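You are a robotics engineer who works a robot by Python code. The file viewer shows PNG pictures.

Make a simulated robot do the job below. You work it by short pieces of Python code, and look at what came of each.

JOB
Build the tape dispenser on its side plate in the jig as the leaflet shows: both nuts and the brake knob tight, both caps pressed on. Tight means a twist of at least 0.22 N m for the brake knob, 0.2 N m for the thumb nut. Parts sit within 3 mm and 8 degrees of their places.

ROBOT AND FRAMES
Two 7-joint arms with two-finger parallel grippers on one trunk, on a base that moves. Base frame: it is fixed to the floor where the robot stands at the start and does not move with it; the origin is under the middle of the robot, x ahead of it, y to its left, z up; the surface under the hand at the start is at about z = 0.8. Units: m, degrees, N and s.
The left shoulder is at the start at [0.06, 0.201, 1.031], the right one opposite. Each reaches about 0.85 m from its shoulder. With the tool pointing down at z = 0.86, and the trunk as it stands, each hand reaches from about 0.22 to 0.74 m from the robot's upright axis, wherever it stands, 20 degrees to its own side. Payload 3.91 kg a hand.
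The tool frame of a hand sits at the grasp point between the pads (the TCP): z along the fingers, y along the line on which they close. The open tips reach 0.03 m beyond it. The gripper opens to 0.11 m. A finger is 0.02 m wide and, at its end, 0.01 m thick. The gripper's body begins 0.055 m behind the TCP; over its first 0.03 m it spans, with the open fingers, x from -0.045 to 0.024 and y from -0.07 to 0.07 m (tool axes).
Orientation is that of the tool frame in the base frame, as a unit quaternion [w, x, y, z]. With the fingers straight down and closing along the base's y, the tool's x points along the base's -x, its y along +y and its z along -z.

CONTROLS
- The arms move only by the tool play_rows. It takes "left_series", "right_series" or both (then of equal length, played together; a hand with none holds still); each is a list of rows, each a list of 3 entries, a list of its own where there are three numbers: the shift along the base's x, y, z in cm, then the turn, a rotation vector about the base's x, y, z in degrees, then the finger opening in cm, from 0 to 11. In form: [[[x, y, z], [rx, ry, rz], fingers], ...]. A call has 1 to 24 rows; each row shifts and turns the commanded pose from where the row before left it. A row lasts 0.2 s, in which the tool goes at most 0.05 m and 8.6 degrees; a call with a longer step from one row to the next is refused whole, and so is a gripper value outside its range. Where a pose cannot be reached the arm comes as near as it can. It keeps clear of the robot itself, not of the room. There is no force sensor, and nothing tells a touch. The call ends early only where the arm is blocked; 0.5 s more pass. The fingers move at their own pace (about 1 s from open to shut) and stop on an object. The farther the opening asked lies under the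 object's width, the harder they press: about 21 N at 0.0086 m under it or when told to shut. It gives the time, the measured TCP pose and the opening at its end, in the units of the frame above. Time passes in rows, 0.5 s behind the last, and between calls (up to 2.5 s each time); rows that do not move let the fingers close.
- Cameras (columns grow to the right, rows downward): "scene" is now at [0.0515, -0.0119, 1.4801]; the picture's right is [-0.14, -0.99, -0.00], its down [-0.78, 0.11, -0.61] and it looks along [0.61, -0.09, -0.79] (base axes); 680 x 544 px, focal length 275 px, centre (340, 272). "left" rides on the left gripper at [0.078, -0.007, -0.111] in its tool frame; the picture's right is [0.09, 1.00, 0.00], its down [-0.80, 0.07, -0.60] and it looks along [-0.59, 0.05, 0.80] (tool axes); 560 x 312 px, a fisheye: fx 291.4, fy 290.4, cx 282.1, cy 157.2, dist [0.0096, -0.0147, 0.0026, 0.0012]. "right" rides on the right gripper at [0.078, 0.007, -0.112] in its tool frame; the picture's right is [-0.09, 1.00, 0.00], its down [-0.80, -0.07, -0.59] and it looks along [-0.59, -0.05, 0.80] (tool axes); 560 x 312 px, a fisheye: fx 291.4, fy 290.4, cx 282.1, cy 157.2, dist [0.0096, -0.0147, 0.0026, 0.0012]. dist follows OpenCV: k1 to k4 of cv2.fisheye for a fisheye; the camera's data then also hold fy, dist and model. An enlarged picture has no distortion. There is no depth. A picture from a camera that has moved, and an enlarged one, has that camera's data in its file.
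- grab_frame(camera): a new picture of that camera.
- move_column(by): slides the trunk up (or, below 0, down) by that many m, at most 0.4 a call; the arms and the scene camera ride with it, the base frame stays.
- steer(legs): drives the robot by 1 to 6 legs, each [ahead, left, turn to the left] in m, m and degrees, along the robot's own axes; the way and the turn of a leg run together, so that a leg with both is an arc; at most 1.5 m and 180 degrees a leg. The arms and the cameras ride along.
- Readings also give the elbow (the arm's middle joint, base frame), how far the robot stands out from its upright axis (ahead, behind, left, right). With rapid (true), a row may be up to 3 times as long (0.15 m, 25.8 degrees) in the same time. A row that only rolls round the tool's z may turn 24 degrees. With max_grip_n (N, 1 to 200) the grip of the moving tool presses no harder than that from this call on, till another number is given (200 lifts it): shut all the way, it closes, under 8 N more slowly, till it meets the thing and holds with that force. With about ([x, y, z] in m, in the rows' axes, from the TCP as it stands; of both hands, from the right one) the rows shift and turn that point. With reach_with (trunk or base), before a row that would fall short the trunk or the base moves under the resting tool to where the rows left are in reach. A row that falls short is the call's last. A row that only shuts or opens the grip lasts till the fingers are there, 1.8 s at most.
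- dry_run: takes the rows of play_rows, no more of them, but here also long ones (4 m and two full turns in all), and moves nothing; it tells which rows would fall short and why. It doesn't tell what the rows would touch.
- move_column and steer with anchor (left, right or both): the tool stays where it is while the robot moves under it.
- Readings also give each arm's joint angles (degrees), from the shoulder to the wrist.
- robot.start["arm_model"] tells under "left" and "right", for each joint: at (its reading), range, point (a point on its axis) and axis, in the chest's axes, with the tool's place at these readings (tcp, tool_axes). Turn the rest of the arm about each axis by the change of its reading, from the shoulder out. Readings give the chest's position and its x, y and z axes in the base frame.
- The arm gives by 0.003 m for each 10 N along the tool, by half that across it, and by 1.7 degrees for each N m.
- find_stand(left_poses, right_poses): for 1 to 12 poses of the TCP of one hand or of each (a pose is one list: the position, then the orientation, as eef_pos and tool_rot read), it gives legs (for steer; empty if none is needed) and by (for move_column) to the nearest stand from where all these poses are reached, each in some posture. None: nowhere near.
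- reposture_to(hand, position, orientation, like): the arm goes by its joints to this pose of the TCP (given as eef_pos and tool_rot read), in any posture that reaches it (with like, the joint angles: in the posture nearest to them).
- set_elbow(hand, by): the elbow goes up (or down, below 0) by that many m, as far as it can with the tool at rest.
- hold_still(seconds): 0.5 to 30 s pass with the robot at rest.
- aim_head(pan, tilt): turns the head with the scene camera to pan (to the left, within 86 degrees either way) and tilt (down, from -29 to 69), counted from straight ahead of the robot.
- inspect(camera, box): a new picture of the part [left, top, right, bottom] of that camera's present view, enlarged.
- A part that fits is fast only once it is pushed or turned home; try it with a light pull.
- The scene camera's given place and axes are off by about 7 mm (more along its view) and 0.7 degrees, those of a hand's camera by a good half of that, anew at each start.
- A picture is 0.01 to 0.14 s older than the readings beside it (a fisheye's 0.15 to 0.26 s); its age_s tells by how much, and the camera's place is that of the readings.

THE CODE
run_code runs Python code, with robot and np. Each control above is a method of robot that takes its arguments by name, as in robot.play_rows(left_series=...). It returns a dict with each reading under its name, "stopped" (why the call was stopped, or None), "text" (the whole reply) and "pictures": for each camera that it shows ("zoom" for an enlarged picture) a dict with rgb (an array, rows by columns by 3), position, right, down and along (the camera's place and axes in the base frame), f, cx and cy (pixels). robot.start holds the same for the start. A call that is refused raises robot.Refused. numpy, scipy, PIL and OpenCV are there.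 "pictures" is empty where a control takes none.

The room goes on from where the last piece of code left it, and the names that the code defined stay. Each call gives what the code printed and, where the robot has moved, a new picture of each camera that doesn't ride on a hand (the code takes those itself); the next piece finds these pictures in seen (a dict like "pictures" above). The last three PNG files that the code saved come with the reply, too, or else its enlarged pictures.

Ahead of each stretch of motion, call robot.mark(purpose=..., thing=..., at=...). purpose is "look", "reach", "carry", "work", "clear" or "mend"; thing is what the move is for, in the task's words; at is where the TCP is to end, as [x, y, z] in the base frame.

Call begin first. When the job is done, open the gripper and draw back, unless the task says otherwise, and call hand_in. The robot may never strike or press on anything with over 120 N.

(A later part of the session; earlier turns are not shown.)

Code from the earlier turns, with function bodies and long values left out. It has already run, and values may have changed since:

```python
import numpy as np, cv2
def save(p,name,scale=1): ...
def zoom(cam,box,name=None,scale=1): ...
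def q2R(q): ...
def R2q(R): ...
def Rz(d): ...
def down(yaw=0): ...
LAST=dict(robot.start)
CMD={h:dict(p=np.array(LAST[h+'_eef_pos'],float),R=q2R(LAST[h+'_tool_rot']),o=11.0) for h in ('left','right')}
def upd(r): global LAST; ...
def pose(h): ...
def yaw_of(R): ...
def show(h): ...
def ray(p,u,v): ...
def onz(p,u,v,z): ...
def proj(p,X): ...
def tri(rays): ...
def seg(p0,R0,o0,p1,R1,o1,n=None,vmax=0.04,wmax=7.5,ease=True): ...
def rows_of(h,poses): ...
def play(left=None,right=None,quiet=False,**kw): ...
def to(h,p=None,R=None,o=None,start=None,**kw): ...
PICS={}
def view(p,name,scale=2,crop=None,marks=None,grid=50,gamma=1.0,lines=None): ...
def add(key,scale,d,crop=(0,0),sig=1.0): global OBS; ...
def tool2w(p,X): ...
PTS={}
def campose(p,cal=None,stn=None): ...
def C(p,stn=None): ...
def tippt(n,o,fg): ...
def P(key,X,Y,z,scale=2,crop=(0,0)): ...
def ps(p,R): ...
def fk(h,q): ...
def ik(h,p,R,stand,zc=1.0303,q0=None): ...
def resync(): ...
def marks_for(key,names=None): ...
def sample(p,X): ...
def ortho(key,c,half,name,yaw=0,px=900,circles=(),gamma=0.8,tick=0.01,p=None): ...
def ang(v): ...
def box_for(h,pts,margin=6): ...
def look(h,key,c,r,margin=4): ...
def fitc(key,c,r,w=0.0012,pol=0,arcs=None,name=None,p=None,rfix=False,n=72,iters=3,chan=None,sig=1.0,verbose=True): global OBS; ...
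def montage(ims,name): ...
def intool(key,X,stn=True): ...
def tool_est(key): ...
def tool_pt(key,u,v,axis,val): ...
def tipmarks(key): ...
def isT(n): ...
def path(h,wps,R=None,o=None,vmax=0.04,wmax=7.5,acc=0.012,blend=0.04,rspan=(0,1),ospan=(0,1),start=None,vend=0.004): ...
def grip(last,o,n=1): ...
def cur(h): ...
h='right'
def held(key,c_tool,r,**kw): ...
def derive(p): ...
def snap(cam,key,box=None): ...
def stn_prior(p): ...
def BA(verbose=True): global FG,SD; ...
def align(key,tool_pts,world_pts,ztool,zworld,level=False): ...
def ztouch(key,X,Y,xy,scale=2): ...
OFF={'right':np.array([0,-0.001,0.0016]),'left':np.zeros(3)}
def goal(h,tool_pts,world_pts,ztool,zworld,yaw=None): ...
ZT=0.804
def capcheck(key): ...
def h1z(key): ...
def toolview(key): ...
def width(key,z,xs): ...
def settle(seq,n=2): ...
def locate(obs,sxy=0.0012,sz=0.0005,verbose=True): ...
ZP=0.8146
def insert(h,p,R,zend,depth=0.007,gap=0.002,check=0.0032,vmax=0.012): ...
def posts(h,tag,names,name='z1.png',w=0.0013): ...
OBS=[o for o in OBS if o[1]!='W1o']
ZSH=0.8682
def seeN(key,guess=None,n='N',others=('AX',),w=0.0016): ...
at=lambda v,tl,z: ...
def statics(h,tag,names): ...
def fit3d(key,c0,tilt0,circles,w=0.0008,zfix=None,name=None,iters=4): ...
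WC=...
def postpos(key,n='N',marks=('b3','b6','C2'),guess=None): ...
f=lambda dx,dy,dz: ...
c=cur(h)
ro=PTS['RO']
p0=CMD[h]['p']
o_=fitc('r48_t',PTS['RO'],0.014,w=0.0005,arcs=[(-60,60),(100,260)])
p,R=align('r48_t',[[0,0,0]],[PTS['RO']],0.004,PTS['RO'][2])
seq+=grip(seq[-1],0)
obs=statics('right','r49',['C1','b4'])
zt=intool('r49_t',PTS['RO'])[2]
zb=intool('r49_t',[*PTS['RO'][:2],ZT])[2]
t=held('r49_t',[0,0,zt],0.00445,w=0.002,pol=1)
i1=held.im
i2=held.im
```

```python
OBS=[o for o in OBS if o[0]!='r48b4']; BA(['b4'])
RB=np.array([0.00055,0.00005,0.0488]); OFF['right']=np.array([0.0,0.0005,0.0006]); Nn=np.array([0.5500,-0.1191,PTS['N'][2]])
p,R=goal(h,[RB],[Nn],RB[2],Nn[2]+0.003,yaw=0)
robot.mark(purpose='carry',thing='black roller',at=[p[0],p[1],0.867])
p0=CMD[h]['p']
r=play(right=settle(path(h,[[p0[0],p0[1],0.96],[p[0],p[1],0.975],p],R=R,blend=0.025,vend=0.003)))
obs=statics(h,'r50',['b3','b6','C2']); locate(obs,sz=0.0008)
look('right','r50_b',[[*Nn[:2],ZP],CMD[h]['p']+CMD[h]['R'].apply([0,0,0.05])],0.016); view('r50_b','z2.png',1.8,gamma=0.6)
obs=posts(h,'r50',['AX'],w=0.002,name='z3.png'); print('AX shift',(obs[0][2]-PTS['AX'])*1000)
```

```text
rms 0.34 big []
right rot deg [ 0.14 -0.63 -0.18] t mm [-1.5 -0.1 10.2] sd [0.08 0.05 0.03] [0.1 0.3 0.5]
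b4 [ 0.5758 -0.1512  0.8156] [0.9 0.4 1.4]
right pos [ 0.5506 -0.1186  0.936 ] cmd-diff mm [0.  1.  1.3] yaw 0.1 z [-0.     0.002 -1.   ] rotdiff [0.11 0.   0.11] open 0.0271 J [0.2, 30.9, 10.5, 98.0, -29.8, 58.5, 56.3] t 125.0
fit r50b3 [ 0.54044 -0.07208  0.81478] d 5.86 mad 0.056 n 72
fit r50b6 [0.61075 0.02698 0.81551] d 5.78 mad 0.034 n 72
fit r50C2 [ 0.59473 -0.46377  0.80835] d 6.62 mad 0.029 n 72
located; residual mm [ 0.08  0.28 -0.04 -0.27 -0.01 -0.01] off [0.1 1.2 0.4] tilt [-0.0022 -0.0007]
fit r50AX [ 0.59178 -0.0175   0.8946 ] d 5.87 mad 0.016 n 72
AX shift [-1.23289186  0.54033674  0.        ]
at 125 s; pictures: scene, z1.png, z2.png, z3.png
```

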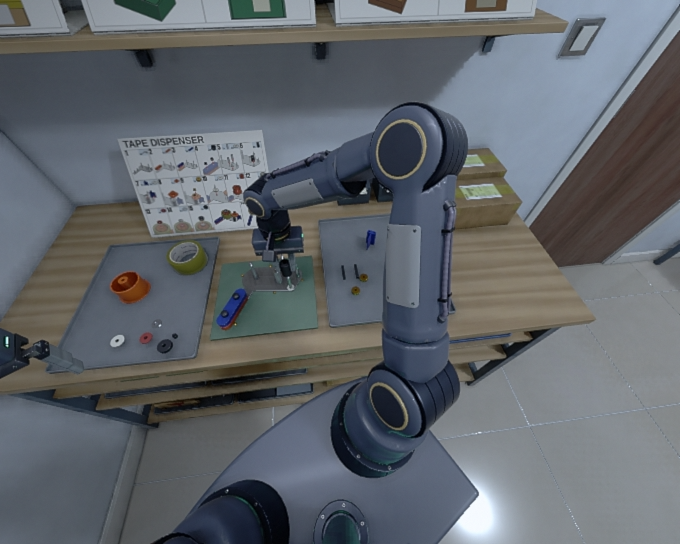

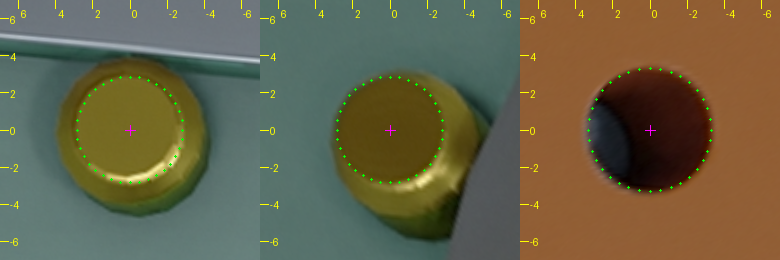

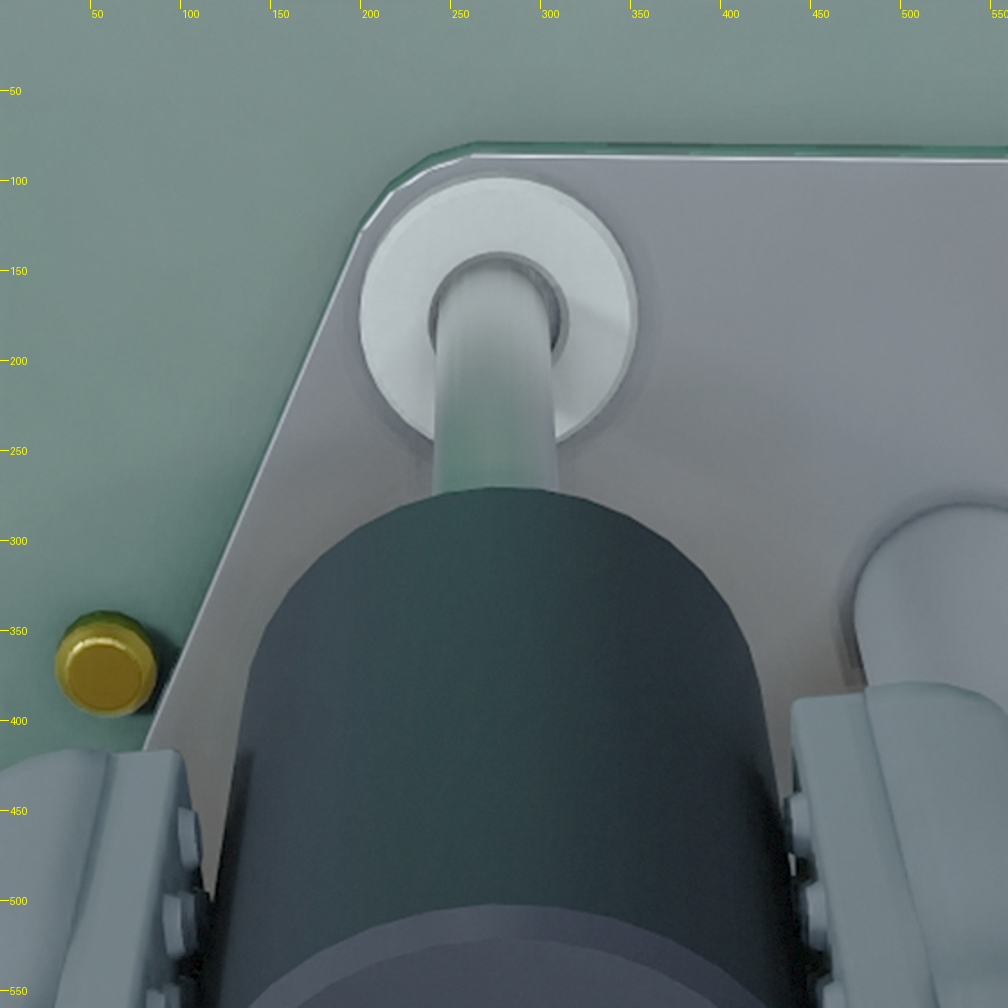

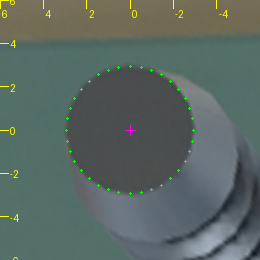

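```python
def footN(key,name='z2.png'):
    obs=statics(h,key,['b3','b6','C2']); locate(obs,sz=0.0008)
    look('right',key+'_b',[*Nn[:2],ZP+0.002],0.011)
    wv=fitc(key+'_b',[Nn[0],Nn[1]+0.0004,ZP+0.003],0.00505,w=0.0005,arcs=[(-90,90)],rfix=True,pol=1)
    g=fitc(key+'_b',[*Nn[:2],ZP+0.002],0.004,w=0.0006,arcs=[(-90,90)],rfix=True,pol=-1)
    montage([ortho(key+'_b',wv[0],0.008,None,px=450,circles=[wv],tick=.002),ortho(key+'_b',g[0],0.008,None,px=450,circles=[g],tick=.002)],name)
    print('N in tool',(intool(key+'_b',[*Nn[:2],ZSH])*1000).round(2),'foot',(intool(key+'_b',[*g[0][:2],ZSH])*1000).round(2)); return g[0],wv[0]
g,wv=footN('r50x')
p,R=align('r50x_b',[RB],[(g+Nn)/2],RB[2],Nn[2]+0.001); p2=p-[0,0,Nn[2]+0.001-ZSH-0.0015]
r=play(right=settle(path(h,[p,p2],vmax=0.004,acc=0.002,blend=0.001,vend=0.001)))
g,wv=footN('r51',name='z3.png')
```

```text
fit r50xb3 [ 0.53988 -0.07148  0.81478] d 5.83 mad 0.055 n 72
fit r50xb6 [0.60975 0.02679 0.81551] d 5.73 mad 0.025 n 72
fit r50xC2 [ 0.59402 -0.46247  0.80835] d 6.62 mad 0.028 n 72
located; residual mm [ 0.08  0.29 -0.04 -0.27 -0.01 -0.01] off [0.1 1.1 0.5] tilt [-0.0022 -0.0007]
fit r50x_b [ 0.55065 -0.11831  0.8176 ] d 10.10 mad 0.009 n 37
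fit r50x_b [ 0.55107 -0.11877  0.8166 ] d 8.00 mad 0.053 n 37
N in tool [ 0.54 -0.54 66.98] foot [-0.53 -0.22 66.98]
shift mm [ 0.5  -0.44 -1.86] turn 0.00
right pos [ 0.5512 -0.1197  0.9186] cmd-diff mm [0.1 0.4 0.6] yaw 0.2 z [-0.     0.002 -1.   ] rotdiff [0.11 0.   0.23] open 0.0271 J [0.5, 32.4, 9.7, 99.1, -30.7, 55.8, 56.8] t 127.0
fit r51b3 [ 0.53936 -0.072    0.81478] d 5.83 mad 0.053 n 72
fit r51b6 [0.60946 0.02631 0.81551] d 5.74 mad 0.034 n 72
fit r51C2 [ 0.59248 -0.46108  0.80835] d 6.57 mad 0.025 n 72
located; residual mm [ 0.03  0.31  0.01 -0.2  -0.02 -0.01] off [-0.6  1.1  0.8] tilt [-0.0015 -0.0009]
fit r51_b [ 0.55072 -0.11881  0.8176 ] d 10.10 mad 0.062 n 25
fit r51_b [ 0.55108 -0.11874  0.8166 ] d 8.00 mad 0.056 n 37
N in tool [ 0.4  -0.06 50.66] foot [-0.68  0.3  50.65]
at 127 s; pictures: scene, t.png, z1.png, z3.png
```

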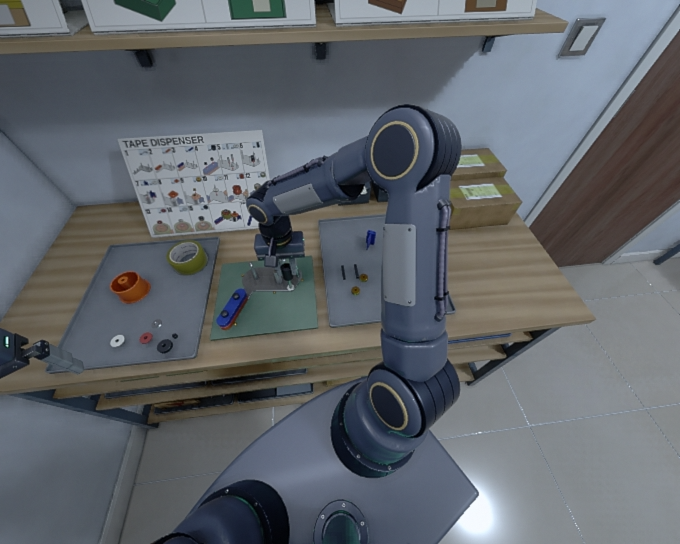

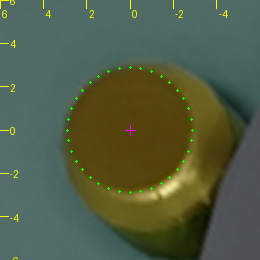

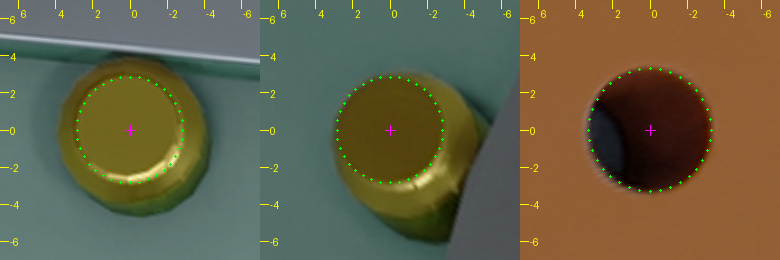

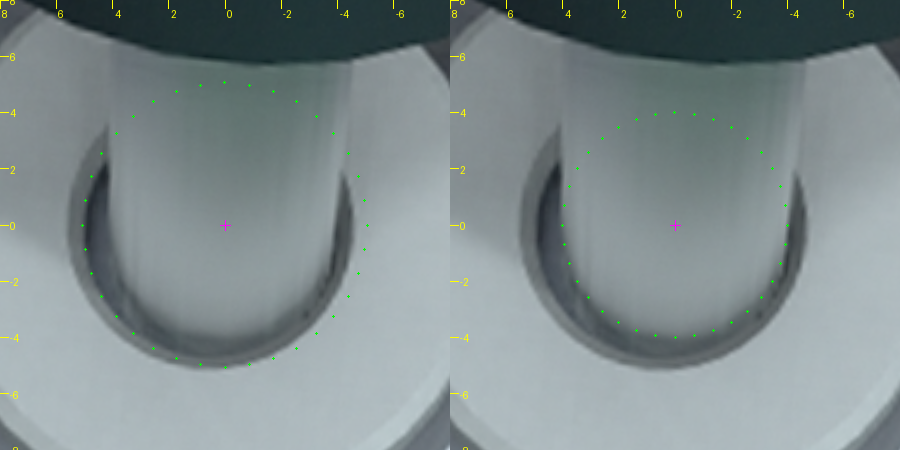

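```python
c=cur(h); p1=c[0]+[0.00035,0.0002,-0.0006]; zend=c[0][2]-(0.0507-0.0488)-(ZSH-0.8176)+0.001
seq=[(p1,c[1],0)]+seg(p1,c[1],0,p1-[0,0,0.007],c[1],0,n=3,ease=False)
r=play(right=seq); ok=LAST['right_eef_pos'][2]-CMD[h]['p'][2]<0.0032
if ok: r=play(right=settle(path(h,[[p1[0],p1[1],zend]],vmax=0.012,acc=0.003,vend=0.002),1))
view(snap('right','r52'),'z1.png',2,gamma=0.7)
```

```text
right pos [ 0.5506 -0.1189  0.9115] cmd-diff mm [-0.8  1.   1.1] yaw 0.1 z [-0.     0.002 -1.   ] rotdiff [0.11 0.   0.11] open 0.0271 J [0.5, 33.2, 9.4, 99.3, -31.0, 54.9, 57.1] t 128.1
right pos [ 0.5508 -0.1189  0.8671] cmd-diff mm [-0.6  1.   0.6] yaw 0.2 z [-0.     0.002 -1.   ] rotdiff [0.11 0.   0.23] open 0.0271 J [0.9, 37.9, 7.2, 100.9, -33.4, 48.2, 58.7] t 129.8
at 130 s; pictures: scene, z1.png
```

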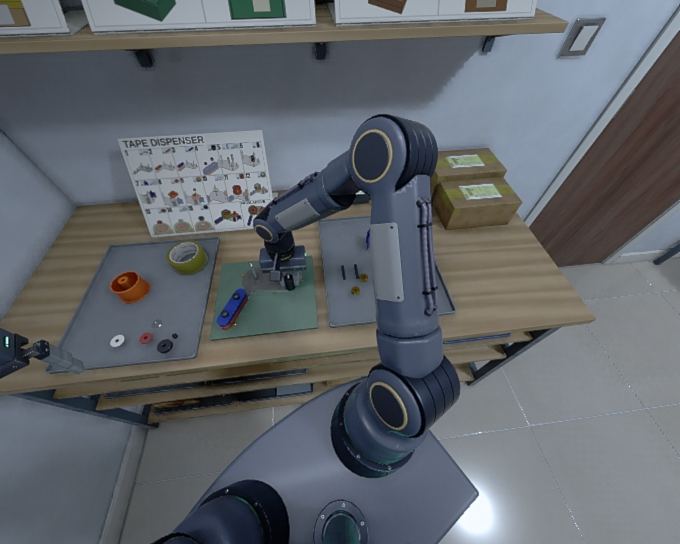

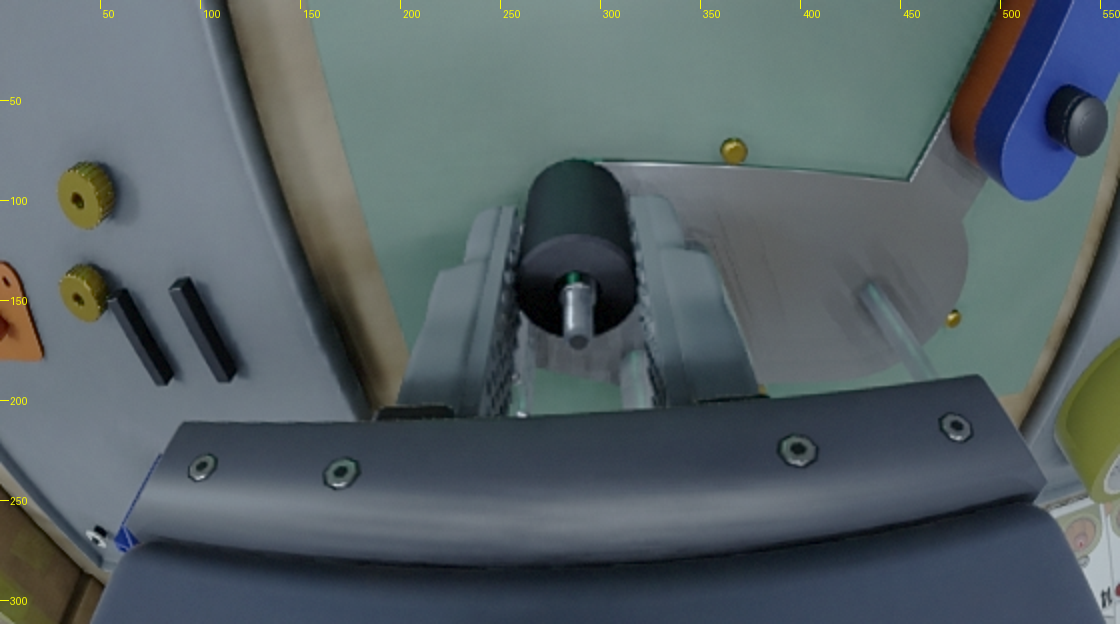

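```python
robot.mark(purpose='clear',thing='black roller',at=[0.551,-0.119,0.93])
r=play(right=grip(cur(h),3.7),quiet=True)
look('right','r53_t',PTS['N']-[0,0,.012],0.018); view('r53_t','z3.png',1.5,gamma=0.6)
bdc=(PTS['BD1']+PTS['BD2'])/2; BDY=ang(PTS['BD1']-PTS['BD2'])-90; print(bdc,BDY,np.linalg.norm(PTS['BD1']-PTS['BD2']),np.linalg.norm(PTS['P1']-PTS['P2']),ang(PTS['P2']-PTS['P1']))
ortho('r7_bd',bdc,0.045,'z1.png',yaw=BDY,circles=[(PTS['BD1'],.003),(PTS['BD2'],.003)],gamma=.6)
for y_ in (BDY,92):
    print(ik('right',[.71,-.378,.86] if y_<0 else [.596,-.14,.87],down(y_),[0.049,-0.197,30])[0].round(0))
```

```text
[ 0.71027356 -0.37737844  0.85775197] -25.97185042528659 0.016133527909528104 0.016007791585640634 1.790347648729407
[ 29.  39.  -4.  76. -18.  55.  33.]
[ 13.  41.  17.  93. -39.  55. -36.]
at 131 s; pictures: scene, z3.png, z1.png
```

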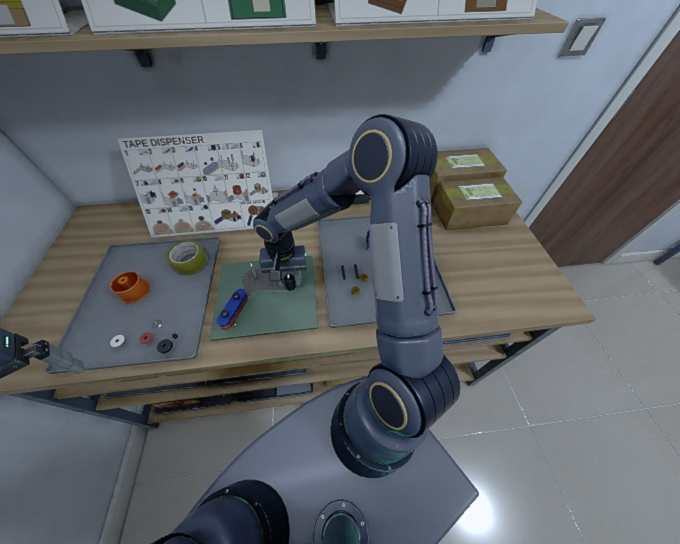

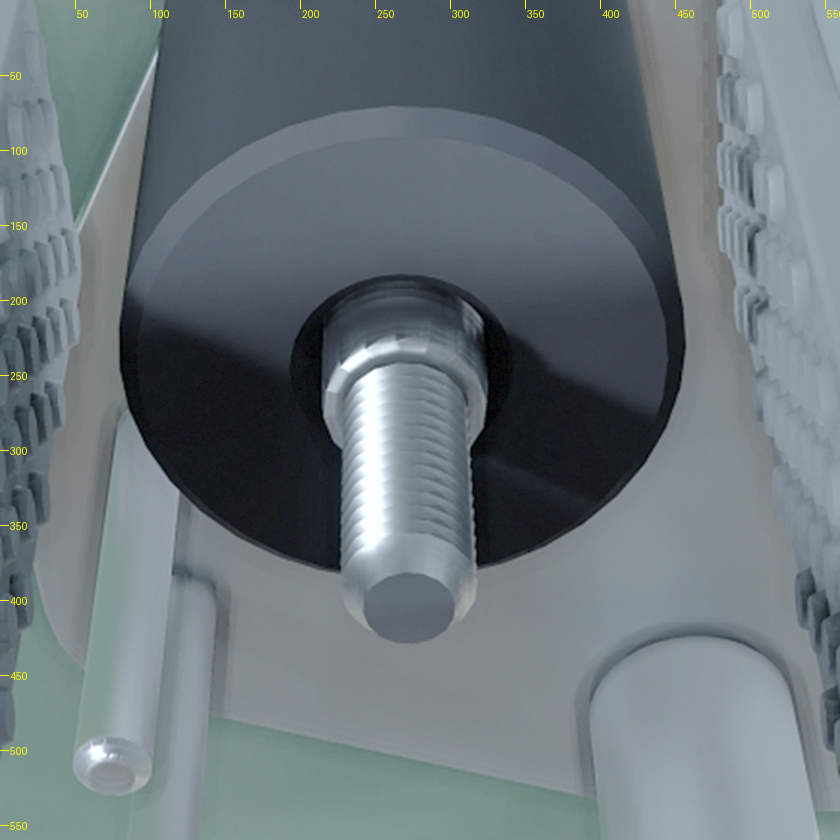

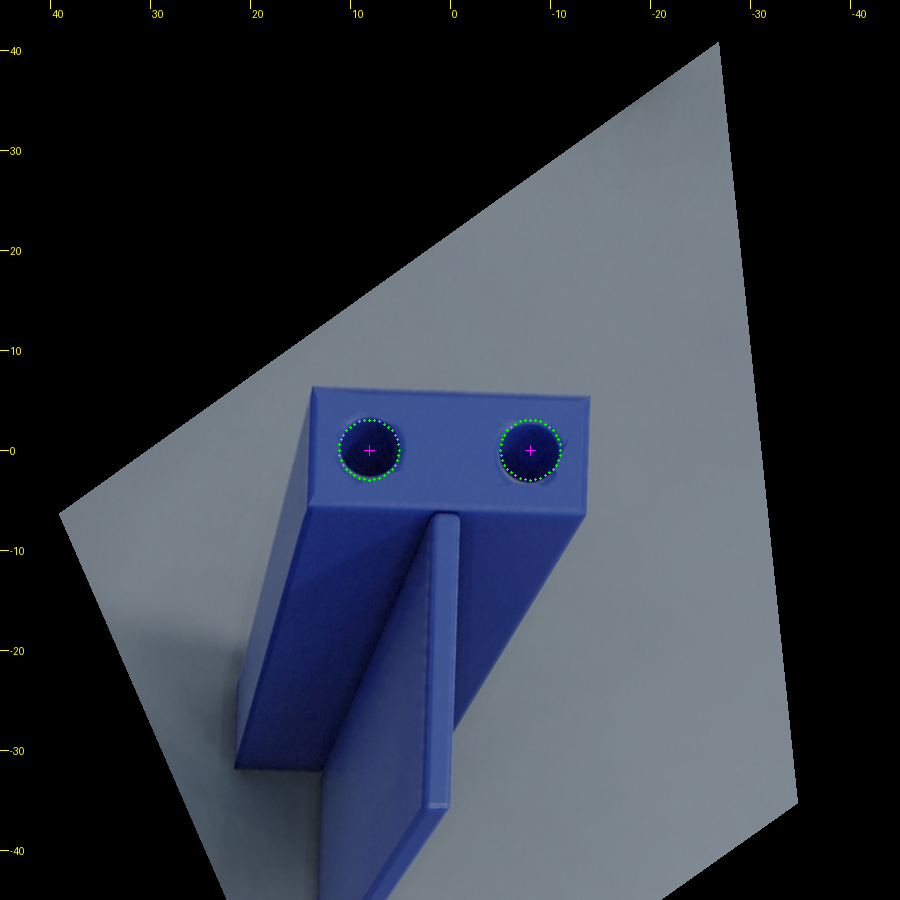

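```python
robot.mark(purpose='reach',thing='blue blade',at=[bdc[0],bdc[1],0.863])
p0=CMD[h]['p']
r=play(right=settle(path(h,[[p0[0],p0[1],0.95],[bdc[0],bdc[1]-0.0005,0.945],[bdc[0],bdc[1]-0.0005,0.893]],R=down(-28),rspan=(0.2,0.85),blend=0.03,o=4.1,ospan=(0.25,0.6),vend=0.003)))
view(snap('right','r54'),'z1.png',2,gamma=0.8)
look('right','r54_t',[bdc,[*bdc[:2],ZT],np.array([*bdc[:2],ZT])+down(-28).apply([0.03,0,0])],0.016); view('r54_t','z2.png',2,gamma=0.6,marks=marks_for('r54_t',['BD1','BD2']))
```

```text
right pos [ 0.711  -0.3775  0.8934] cmd-diff mm [0.7 0.4 0.4] yaw -28.0 z [-0.003  0.003 -1.   ] rotdiff [ 0.17  0.19 -0.02] open 0.04 J [29.8, 35.4, -0.5, 75.8, -19.4, 59.9, 36.3] t 134.4
at 134 s; pictures: scene, z1.png, z2.png
```

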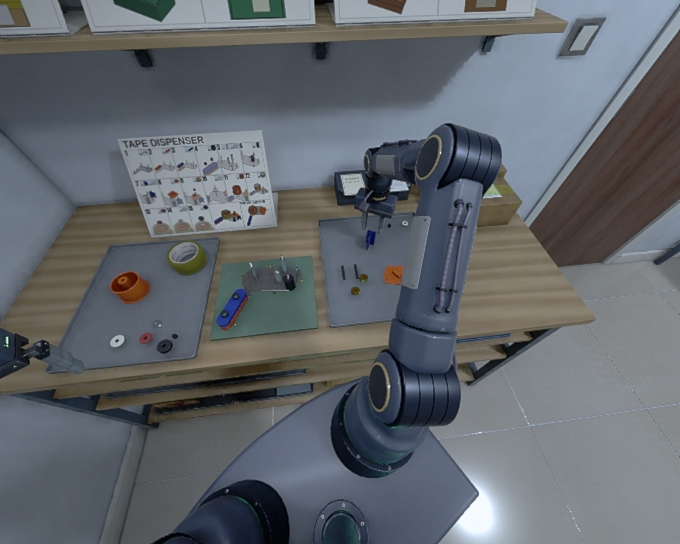

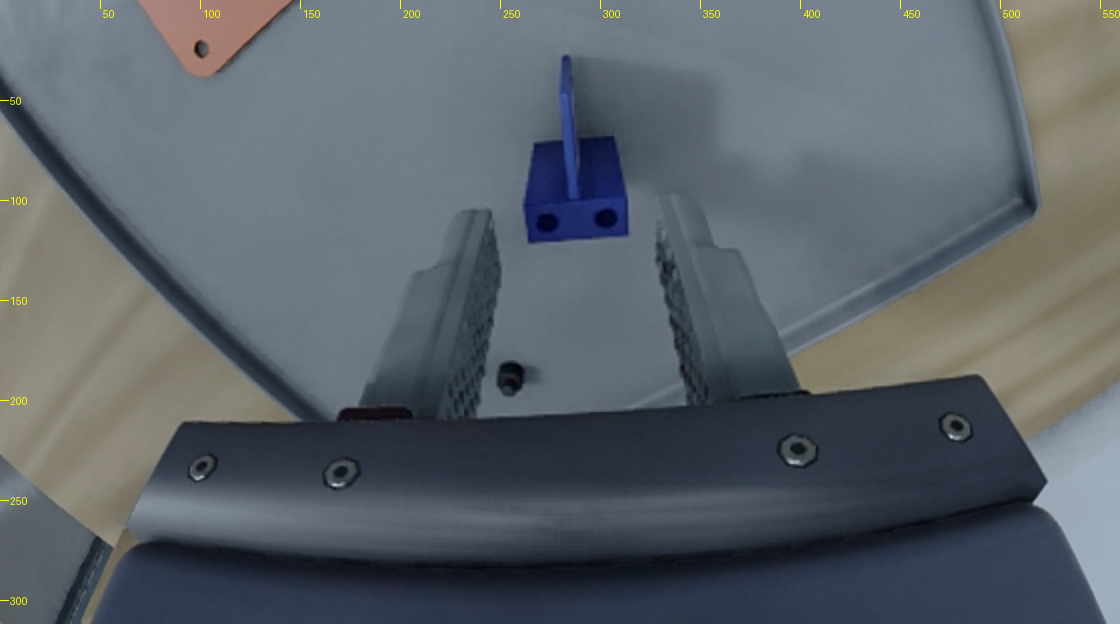

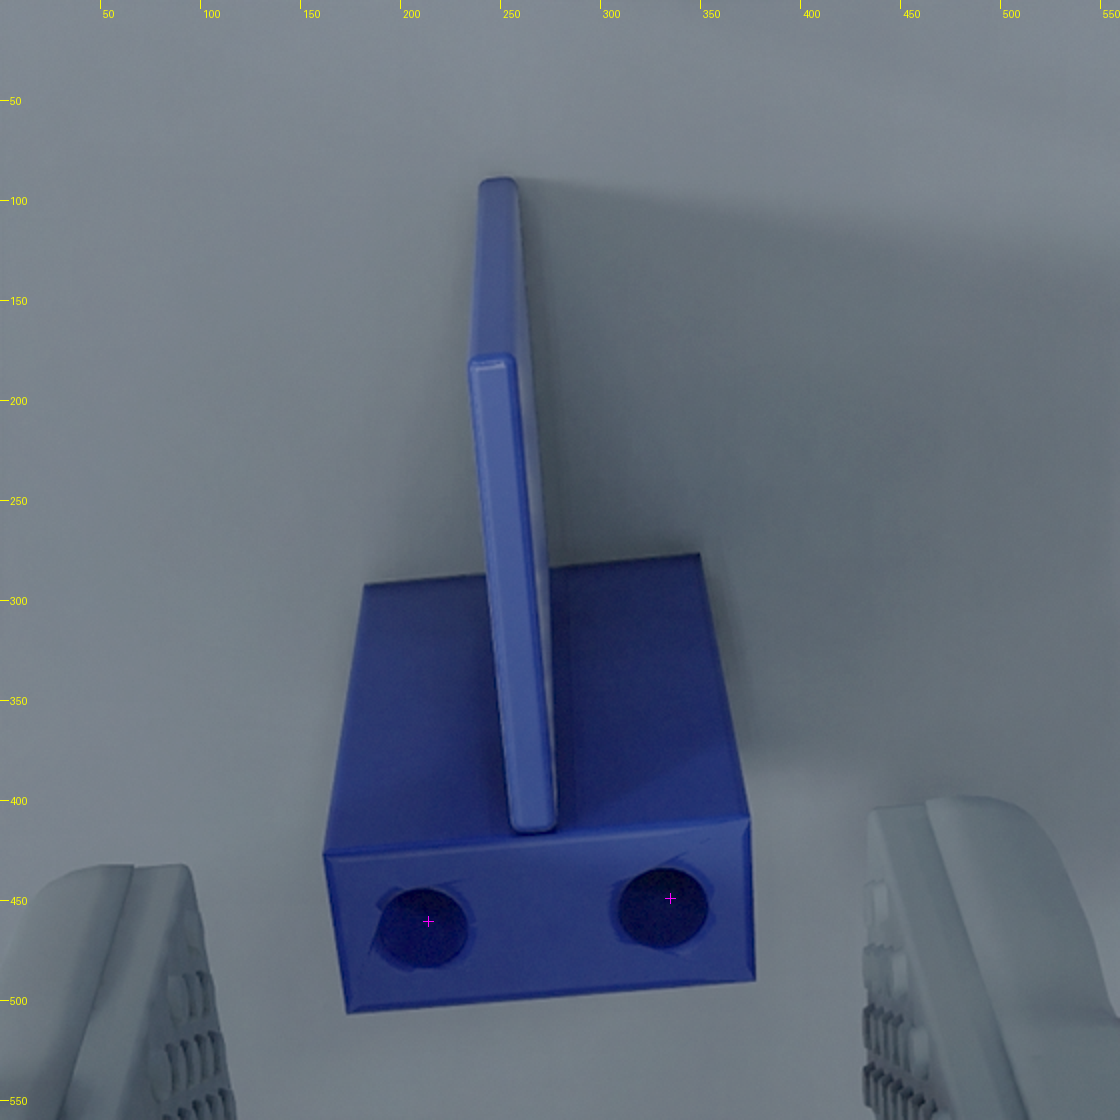

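```python
zb_=bdc[2]
a=fitc('r54_t',P('r54_t',663,908,zb_),0.00293,w=0.0004,pol=1,name='BD1'); b=fitc('r54_t',P('r54_t',423,928,zb_),0.00293,w=0.0004,pol=1,name='BD2')
look('right','r54_c',PTS['C2'],0.008); fitc('r54_c',PTS['C2'],0.0033,w=0.002,name='C2')
BA(['BD1','BD2']); zb_=(PTS['BD1'][2]+PTS['BD2'][2])/2; print(tool_est('r54_t')[0]-CMD[h]['p'])
a=fitc('r54_t',[*PTS['BD1'][:2],zb_],0.00293,w=0.0004,pol=1); b=fitc('r54_t',[*PTS['BD2'][:2],zb_],0.00293,w=0.0004,pol=1); print('spacing',np.linalg.norm(a[0]-b[0]))
cn=[P('r54_t',X,Y,zb_-0.0003) for X,Y in ((323,853),(750,816),(346,1014),(756,980))]; bdc=(a[0]+b[0])/2; yw=ang(cn[1]-cn[0]+cn[3]-cn[2])-90; print('yaw',yw,ang(a[0]-b[0])-90)
print([ (down(yw).inv().apply(c_-bdc)*1000).round(2) for c_ in cn])
print('bottom',ztouch('r54_t',365,585,cn[0]),ztouch('r54_t',699,553,cn[1]))
p,R=align('r54_t',[[0,0.008,0],[0,-0.008,0]],[a[0],b[0]],0.005,zb_)
seq=path(h,[p+[0,0,0.02],p],R=R,o=3.6,acc=0.008,blend=0.005,rspan=(0,.4)); seq+=grip(seq[-1],0)
r=play(right=seq)
look('right','r55_t',[CMD[h]['p']+CMD[h]['R'].apply(v) for v in ([0,0,0],[0,0,0.058],[0.03,0,0.058])],0.012); view('r55_t','z2.png',2,gamma=0.6)
```

```text
fit BD1 [ 0.71431 -0.37102  0.85775] d 5.94 mad 0.013 n 72
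fit BD2 [ 0.70686 -0.38516  0.85775] d 5.94 mad 0.022 n 72
fit C2 [ 0.59374 -0.46319  0.80835] d 6.77 mad 0.021 n 72
rms 0.34 big []
right rot deg [ 0.15 -0.63 -0.18] t mm [-1.5 -0.1 10.2] sd [0.08 0.05 0.03] [0.1 0.3 0.5]
BD1 [ 0.714  -0.3704  0.8577] [0.5 0.4 0.9]
BD2 [ 0.7067 -0.3846  0.8575] [0.4 0.4 0.9]
[ 0.00053247 -0.0002204   0.00157893]
fit r54_t [ 0.71406 -0.37042  0.85763] d 5.91 mad 0.011 n 72
fit r54_t [ 0.70665 -0.3845   0.85763] d 5.92 mad 0.020 n 72
spacing 0.015914933917156423
yaw -27.66083494633412 -27.738114688972104
[array([  5.92, -13.85,   0.3 ]), array([ 5.9 , 13.94,  0.3 ]), array([ -6.07, -13.97,   0.3 ]), array([-6.06, 13.94,  0.3 ])]
bottom [ 0.69871293 -0.38695073  0.80655956] [ 0.71154514 -0.36251477  0.80640877]
shift mm [ -0.43   0.63 -31.95] turn 0.27
right pos [ 0.7091 -0.3761  0.863 ] cmd-diff mm [-0.7  1.2  1.9] yaw -28.0 z [-0.003  0.003 -1.   ] rotdiff [ 0.17  0.2  -0.29] open 0.0277 J [31.3, 38.3, 0.4, 76.8, -20.8, 56.0, 37.3] t 136.0
at 136 s; pictures: scene, z2.png
```

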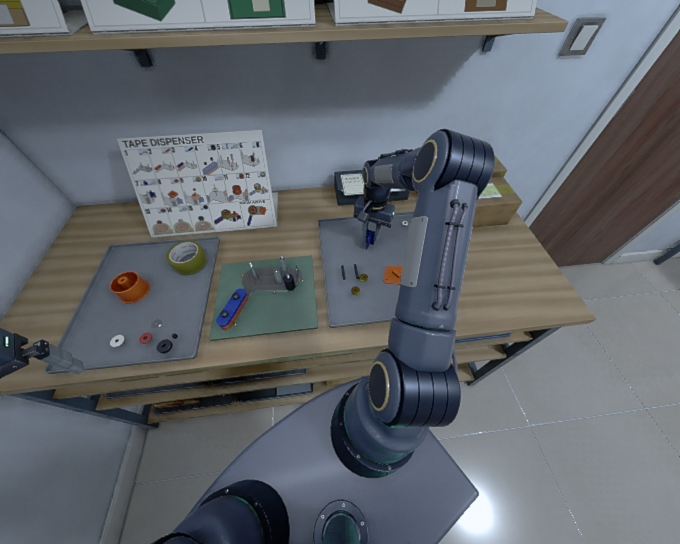

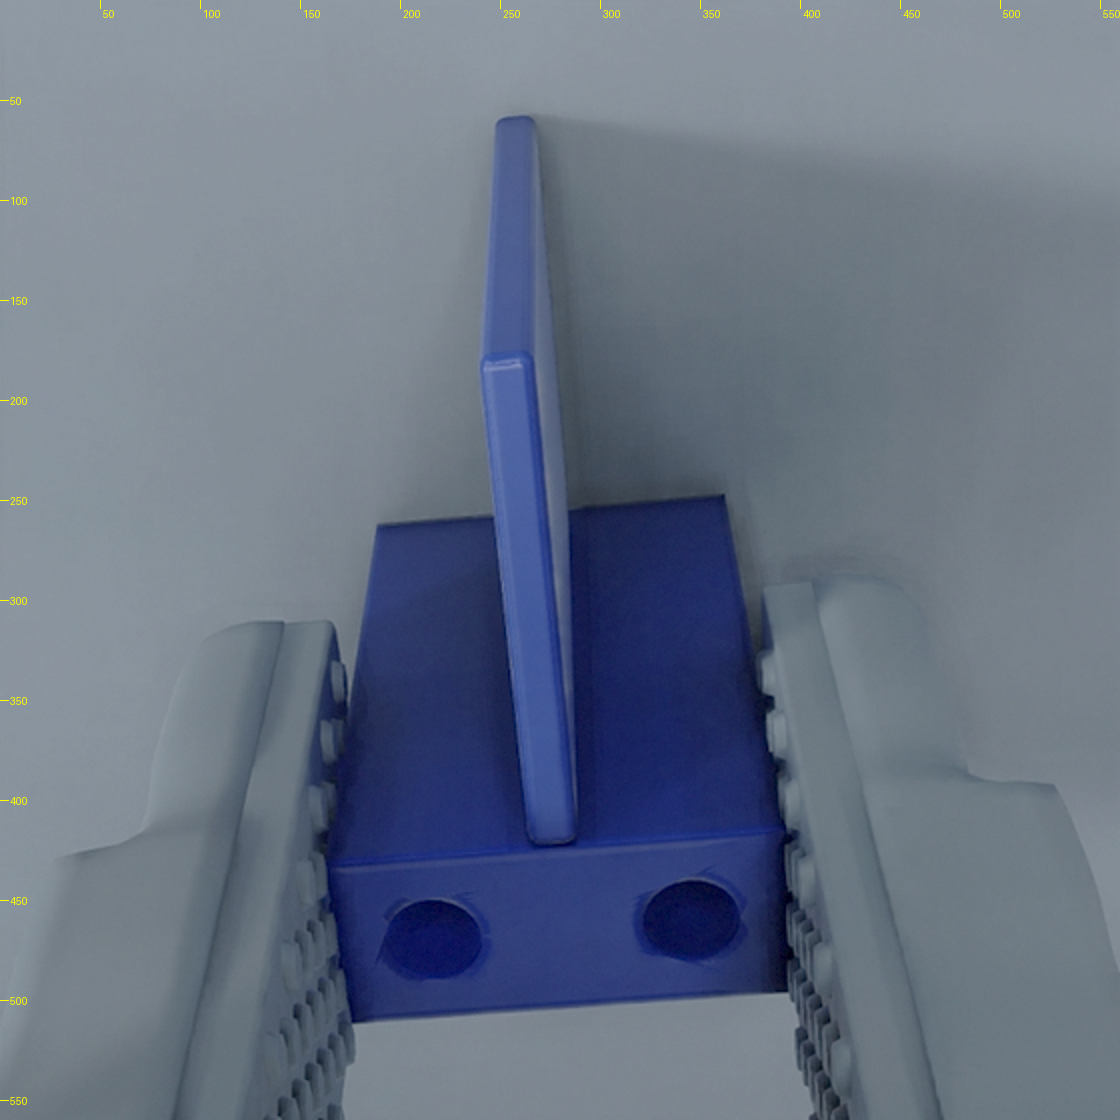

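```python
for z in (0.005,0.006):
    A=held('r55_t',tool_pt('r55_t',691.5/2,920.5/2,2,z),0.00295,w=0.0004,pol=1); B=held('r55_t',tool_pt('r55_t',433.5/2,939.5/2,2,z),0.00295,w=0.0004,pol=1); print('spacing',np.linalg.norm(A[0]-B[0]))
for z in (0.056,0.057,0.058):
    e=[tool_pt('r55_t',(X+.5)/2,(Y+.5)/2,2,z) for X,Y in ((377,525),(724,494))]; print(z,(e[0]*1000).round(2),(e[1]*1000).round(2),np.linalg.norm(e[0]-e[1]))
for z in (0.005,0.006):
    e=[tool_pt('r55_t',(X+.5)/2,(Y+.5)/2,2,z) for X,Y in ((330,866),(783,831),(353,1023),(786,991))]; print(z,[(x*1000).round(2) for x in e])
look('right','r55_c',PTS['C2'],0.008); c2=fitc('r55_c',PTS['C2'],0.0033,w=0.002); print(PICS['r55_t']['tp'])
```

```text
held [-0.4   8.01  5.  ] d 5.93
held [-0.44 -7.94  5.  ] d 5.91
spacing 0.01595039125482583
held [-1.07  8.04  6.  ] d 5.98
held [-1.12 -8.06  6.  ] d 5.97
spacing 0.016098952831729536
0.056 [  5.46 -13.91  56.  ] [ 5.62 13.8  56.  ] 0.027704518923364105
0.057 [  5.04 -14.03  57.  ] [ 5.2  13.85 57.  ] 0.027878485103550663
0.058 [  4.62 -14.14  58.  ] [ 4.78 13.91 58.  ] 0.02805245128373722
0.005 [array([  5.47, -13.56,   5.  ]), array([ 5.58, 13.76,  5.  ]), array([ -6.38, -13.8 ,   5.  ]), array([-6.21, 13.75,  5.  ])]
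0.006 [array([  4.85, -13.73,   6.  ]), array([ 4.96, 13.84,  6.  ]), array([ -7.11, -13.97,   6.  ]), array([-6.94, 13.83,  6.  ])]
fit r55_c [ 0.59366 -0.46203  0.80828] d 6.75 mad 0.026 n 72
[ 0.71006652 -0.37688096  0.8626171 ]
at 136 s; pictures: 514_zoom.png
```

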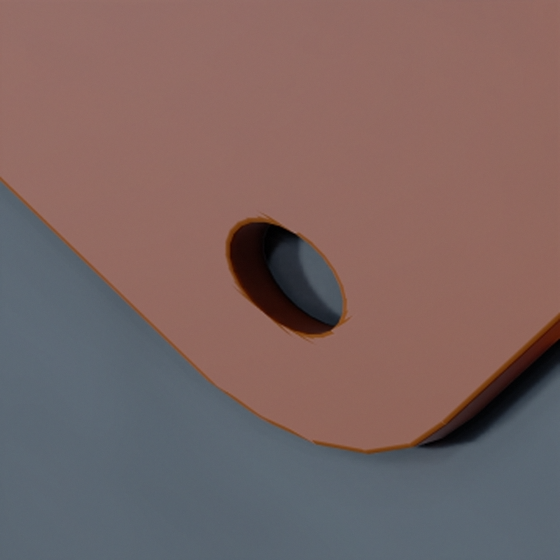

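```python
BH=np.array([[-0.00072,0.00798,0.0573],[-0.00078,-0.00802,0.0573]]); sh=np.array([-0.0008,0.0004,0])
OFF['right']=np.array([0.0,0.0004,0.001])
p,R=goal(h,BH,[PTS['P1']+sh,PTS['P2']+sh],0.0573,PTS['P1'][2]+0.021); print(p,yaw_of(R))
robot.mark(purpose='carry',thing='blue blade',at=[p[0],p[1],0.872])
p0=CMD[h]['p']
r=play(right=settle(path(h,[[p0[0],p0[1],0.96],[p[0],p[1],0.975],p],R=R,rspan=(0.08,0.85),blend=0.03,vend=0.003)))
view(snap('right','r56'),'z2.png',2,gamma=0.8,marks=marks_for('r56'))
look('right','r56_t',[PTS['P1'],PTS['P2'],[*PTS['P1'][:2],ZP],CMD[h]['p']+CMD[h]['R'].apply([0,0,0.04])],0.01); view('r56_t','z3.png',2,gamma=0.6,marks=marks_for('r56_t',['P1','P2']))
```

```text
[ 0.59552068 -0.14080927  0.92991723] 91.57595226171782
right pos [ 0.597  -0.1392  0.9312] cmd-diff mm [1.5 1.6 1.3] yaw 91.1 z [-0.001  0.001 -1.   ] rotdiff [ 0.08  0.08 -0.44] open 0.0277 J [14.9, 35.0, 24.4, 91.5, -37.9, 64.0, -35.9] t 140.9
at 141 s; pictures: scene, z2.png, z3.png
```

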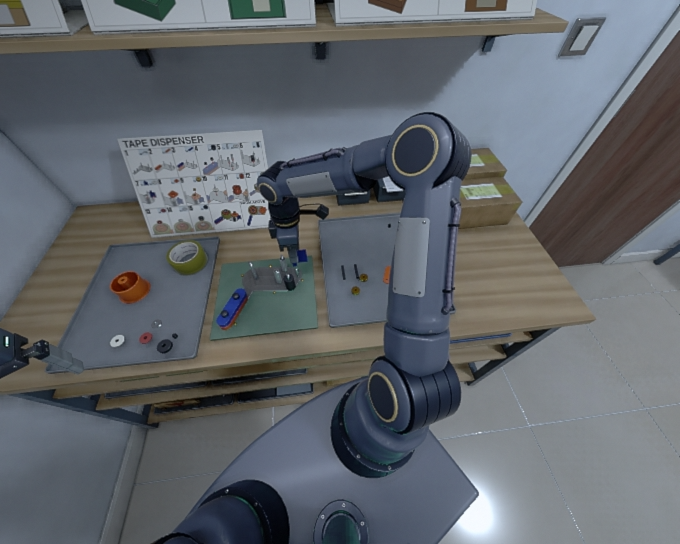

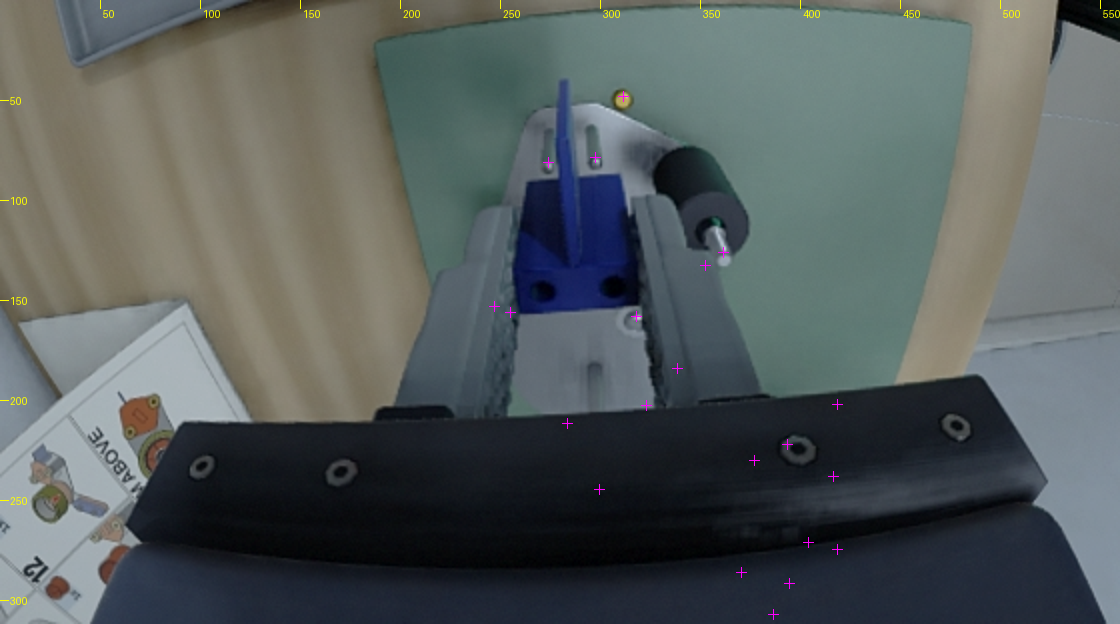

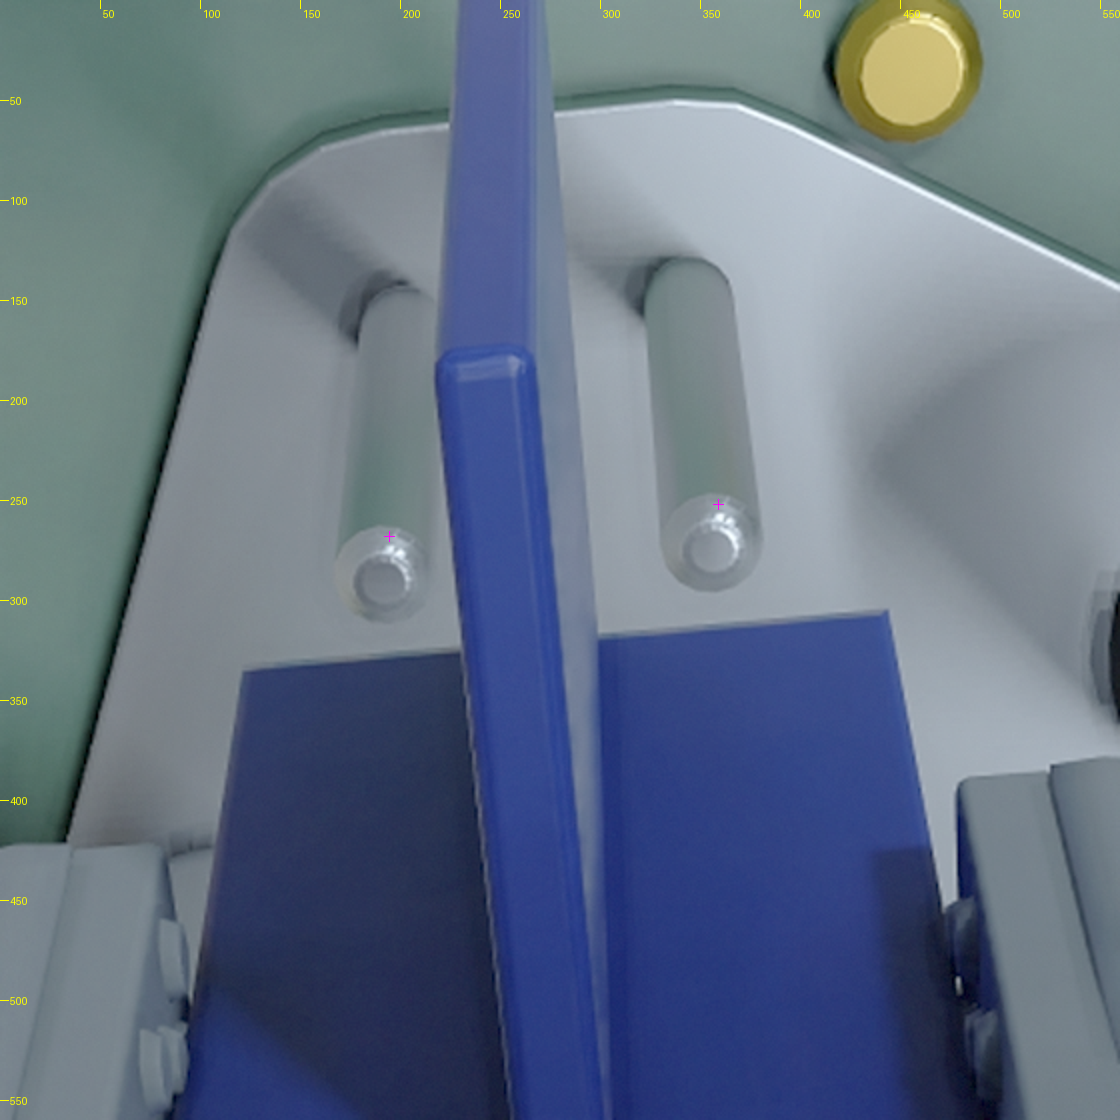

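```python
import inspect as _ins
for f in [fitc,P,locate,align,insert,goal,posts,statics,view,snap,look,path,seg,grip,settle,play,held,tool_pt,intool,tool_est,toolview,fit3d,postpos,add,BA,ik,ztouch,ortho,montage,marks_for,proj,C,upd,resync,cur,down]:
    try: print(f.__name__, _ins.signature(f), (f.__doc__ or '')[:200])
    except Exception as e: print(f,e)
print(CMD, OFF)
print({k:np.round(v,4).tolist() for k,v in PTS.items()})
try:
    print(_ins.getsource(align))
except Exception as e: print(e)
view('r56_t','a.png',2)
```

```text
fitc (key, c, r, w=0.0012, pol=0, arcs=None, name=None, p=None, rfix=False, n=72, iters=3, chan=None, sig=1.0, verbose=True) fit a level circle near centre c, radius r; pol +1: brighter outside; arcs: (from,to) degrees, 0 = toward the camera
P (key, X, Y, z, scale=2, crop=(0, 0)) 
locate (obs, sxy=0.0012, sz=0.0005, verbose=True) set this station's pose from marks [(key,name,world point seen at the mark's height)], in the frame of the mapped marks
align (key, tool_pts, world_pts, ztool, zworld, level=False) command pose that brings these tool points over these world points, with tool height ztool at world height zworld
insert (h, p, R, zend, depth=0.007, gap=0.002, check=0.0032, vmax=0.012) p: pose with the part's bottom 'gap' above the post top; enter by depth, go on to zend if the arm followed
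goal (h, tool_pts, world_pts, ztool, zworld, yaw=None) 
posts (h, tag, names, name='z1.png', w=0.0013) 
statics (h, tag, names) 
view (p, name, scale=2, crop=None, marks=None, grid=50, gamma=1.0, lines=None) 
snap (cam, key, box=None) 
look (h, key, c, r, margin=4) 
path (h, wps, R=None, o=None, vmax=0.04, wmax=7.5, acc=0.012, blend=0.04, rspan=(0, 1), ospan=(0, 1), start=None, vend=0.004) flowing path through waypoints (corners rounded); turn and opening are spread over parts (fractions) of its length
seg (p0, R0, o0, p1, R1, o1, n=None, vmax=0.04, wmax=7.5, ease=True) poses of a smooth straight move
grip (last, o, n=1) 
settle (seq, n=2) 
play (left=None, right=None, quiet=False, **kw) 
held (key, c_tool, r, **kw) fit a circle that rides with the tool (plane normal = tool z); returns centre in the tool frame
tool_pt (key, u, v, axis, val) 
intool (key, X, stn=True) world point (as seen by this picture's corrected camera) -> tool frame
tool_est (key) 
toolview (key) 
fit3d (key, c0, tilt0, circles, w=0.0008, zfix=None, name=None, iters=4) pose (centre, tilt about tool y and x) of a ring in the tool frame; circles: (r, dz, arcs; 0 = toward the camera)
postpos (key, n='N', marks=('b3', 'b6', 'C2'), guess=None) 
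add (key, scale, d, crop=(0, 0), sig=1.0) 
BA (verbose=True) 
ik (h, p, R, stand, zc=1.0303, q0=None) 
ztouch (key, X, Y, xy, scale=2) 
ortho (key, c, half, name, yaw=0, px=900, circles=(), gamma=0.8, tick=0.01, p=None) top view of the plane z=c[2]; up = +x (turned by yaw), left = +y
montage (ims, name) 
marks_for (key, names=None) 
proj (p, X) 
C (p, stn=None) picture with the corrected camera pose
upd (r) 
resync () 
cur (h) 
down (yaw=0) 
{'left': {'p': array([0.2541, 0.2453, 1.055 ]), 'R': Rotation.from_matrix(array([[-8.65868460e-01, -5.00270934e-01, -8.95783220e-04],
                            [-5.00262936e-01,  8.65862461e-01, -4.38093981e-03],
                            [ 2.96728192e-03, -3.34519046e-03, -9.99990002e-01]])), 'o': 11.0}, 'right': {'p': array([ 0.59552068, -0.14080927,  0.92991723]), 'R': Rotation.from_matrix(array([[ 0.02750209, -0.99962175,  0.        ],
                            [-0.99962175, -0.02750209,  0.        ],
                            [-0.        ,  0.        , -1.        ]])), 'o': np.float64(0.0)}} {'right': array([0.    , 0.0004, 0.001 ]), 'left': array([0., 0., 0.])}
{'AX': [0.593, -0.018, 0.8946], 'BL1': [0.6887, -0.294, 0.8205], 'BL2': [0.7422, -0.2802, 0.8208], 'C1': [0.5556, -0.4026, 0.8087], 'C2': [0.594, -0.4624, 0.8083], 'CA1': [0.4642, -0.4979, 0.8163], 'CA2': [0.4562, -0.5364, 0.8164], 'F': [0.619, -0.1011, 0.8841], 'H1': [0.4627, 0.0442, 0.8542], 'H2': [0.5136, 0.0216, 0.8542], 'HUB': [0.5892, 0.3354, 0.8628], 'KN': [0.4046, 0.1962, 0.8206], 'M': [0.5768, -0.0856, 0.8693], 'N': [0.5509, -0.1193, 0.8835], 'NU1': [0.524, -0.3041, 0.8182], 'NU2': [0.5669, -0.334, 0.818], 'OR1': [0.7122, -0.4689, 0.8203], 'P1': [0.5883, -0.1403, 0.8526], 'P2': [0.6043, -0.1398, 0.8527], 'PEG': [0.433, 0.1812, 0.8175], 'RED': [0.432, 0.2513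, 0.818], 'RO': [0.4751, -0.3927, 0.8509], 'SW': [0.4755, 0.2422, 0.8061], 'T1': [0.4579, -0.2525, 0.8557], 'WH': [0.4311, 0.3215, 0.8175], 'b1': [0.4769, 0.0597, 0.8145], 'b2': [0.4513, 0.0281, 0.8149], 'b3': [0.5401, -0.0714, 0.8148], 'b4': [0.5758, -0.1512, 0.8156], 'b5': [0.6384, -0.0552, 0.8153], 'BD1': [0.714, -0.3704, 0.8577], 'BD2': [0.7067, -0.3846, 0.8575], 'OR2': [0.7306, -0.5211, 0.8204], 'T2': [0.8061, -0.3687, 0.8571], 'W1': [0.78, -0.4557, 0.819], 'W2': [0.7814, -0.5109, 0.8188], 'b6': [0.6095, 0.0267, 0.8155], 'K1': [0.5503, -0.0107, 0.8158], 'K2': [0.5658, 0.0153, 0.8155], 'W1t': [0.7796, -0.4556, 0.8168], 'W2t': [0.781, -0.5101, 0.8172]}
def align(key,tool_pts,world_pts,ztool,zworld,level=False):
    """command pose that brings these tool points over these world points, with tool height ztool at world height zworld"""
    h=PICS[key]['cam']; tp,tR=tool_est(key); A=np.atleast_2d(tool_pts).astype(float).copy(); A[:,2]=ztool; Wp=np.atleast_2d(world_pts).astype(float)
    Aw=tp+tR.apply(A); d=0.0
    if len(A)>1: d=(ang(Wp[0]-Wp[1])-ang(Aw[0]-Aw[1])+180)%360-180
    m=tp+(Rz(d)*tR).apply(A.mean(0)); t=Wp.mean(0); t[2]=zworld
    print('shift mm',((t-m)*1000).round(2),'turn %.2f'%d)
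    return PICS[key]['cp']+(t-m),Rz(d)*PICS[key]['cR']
at 141 s; pictures: a.png
```

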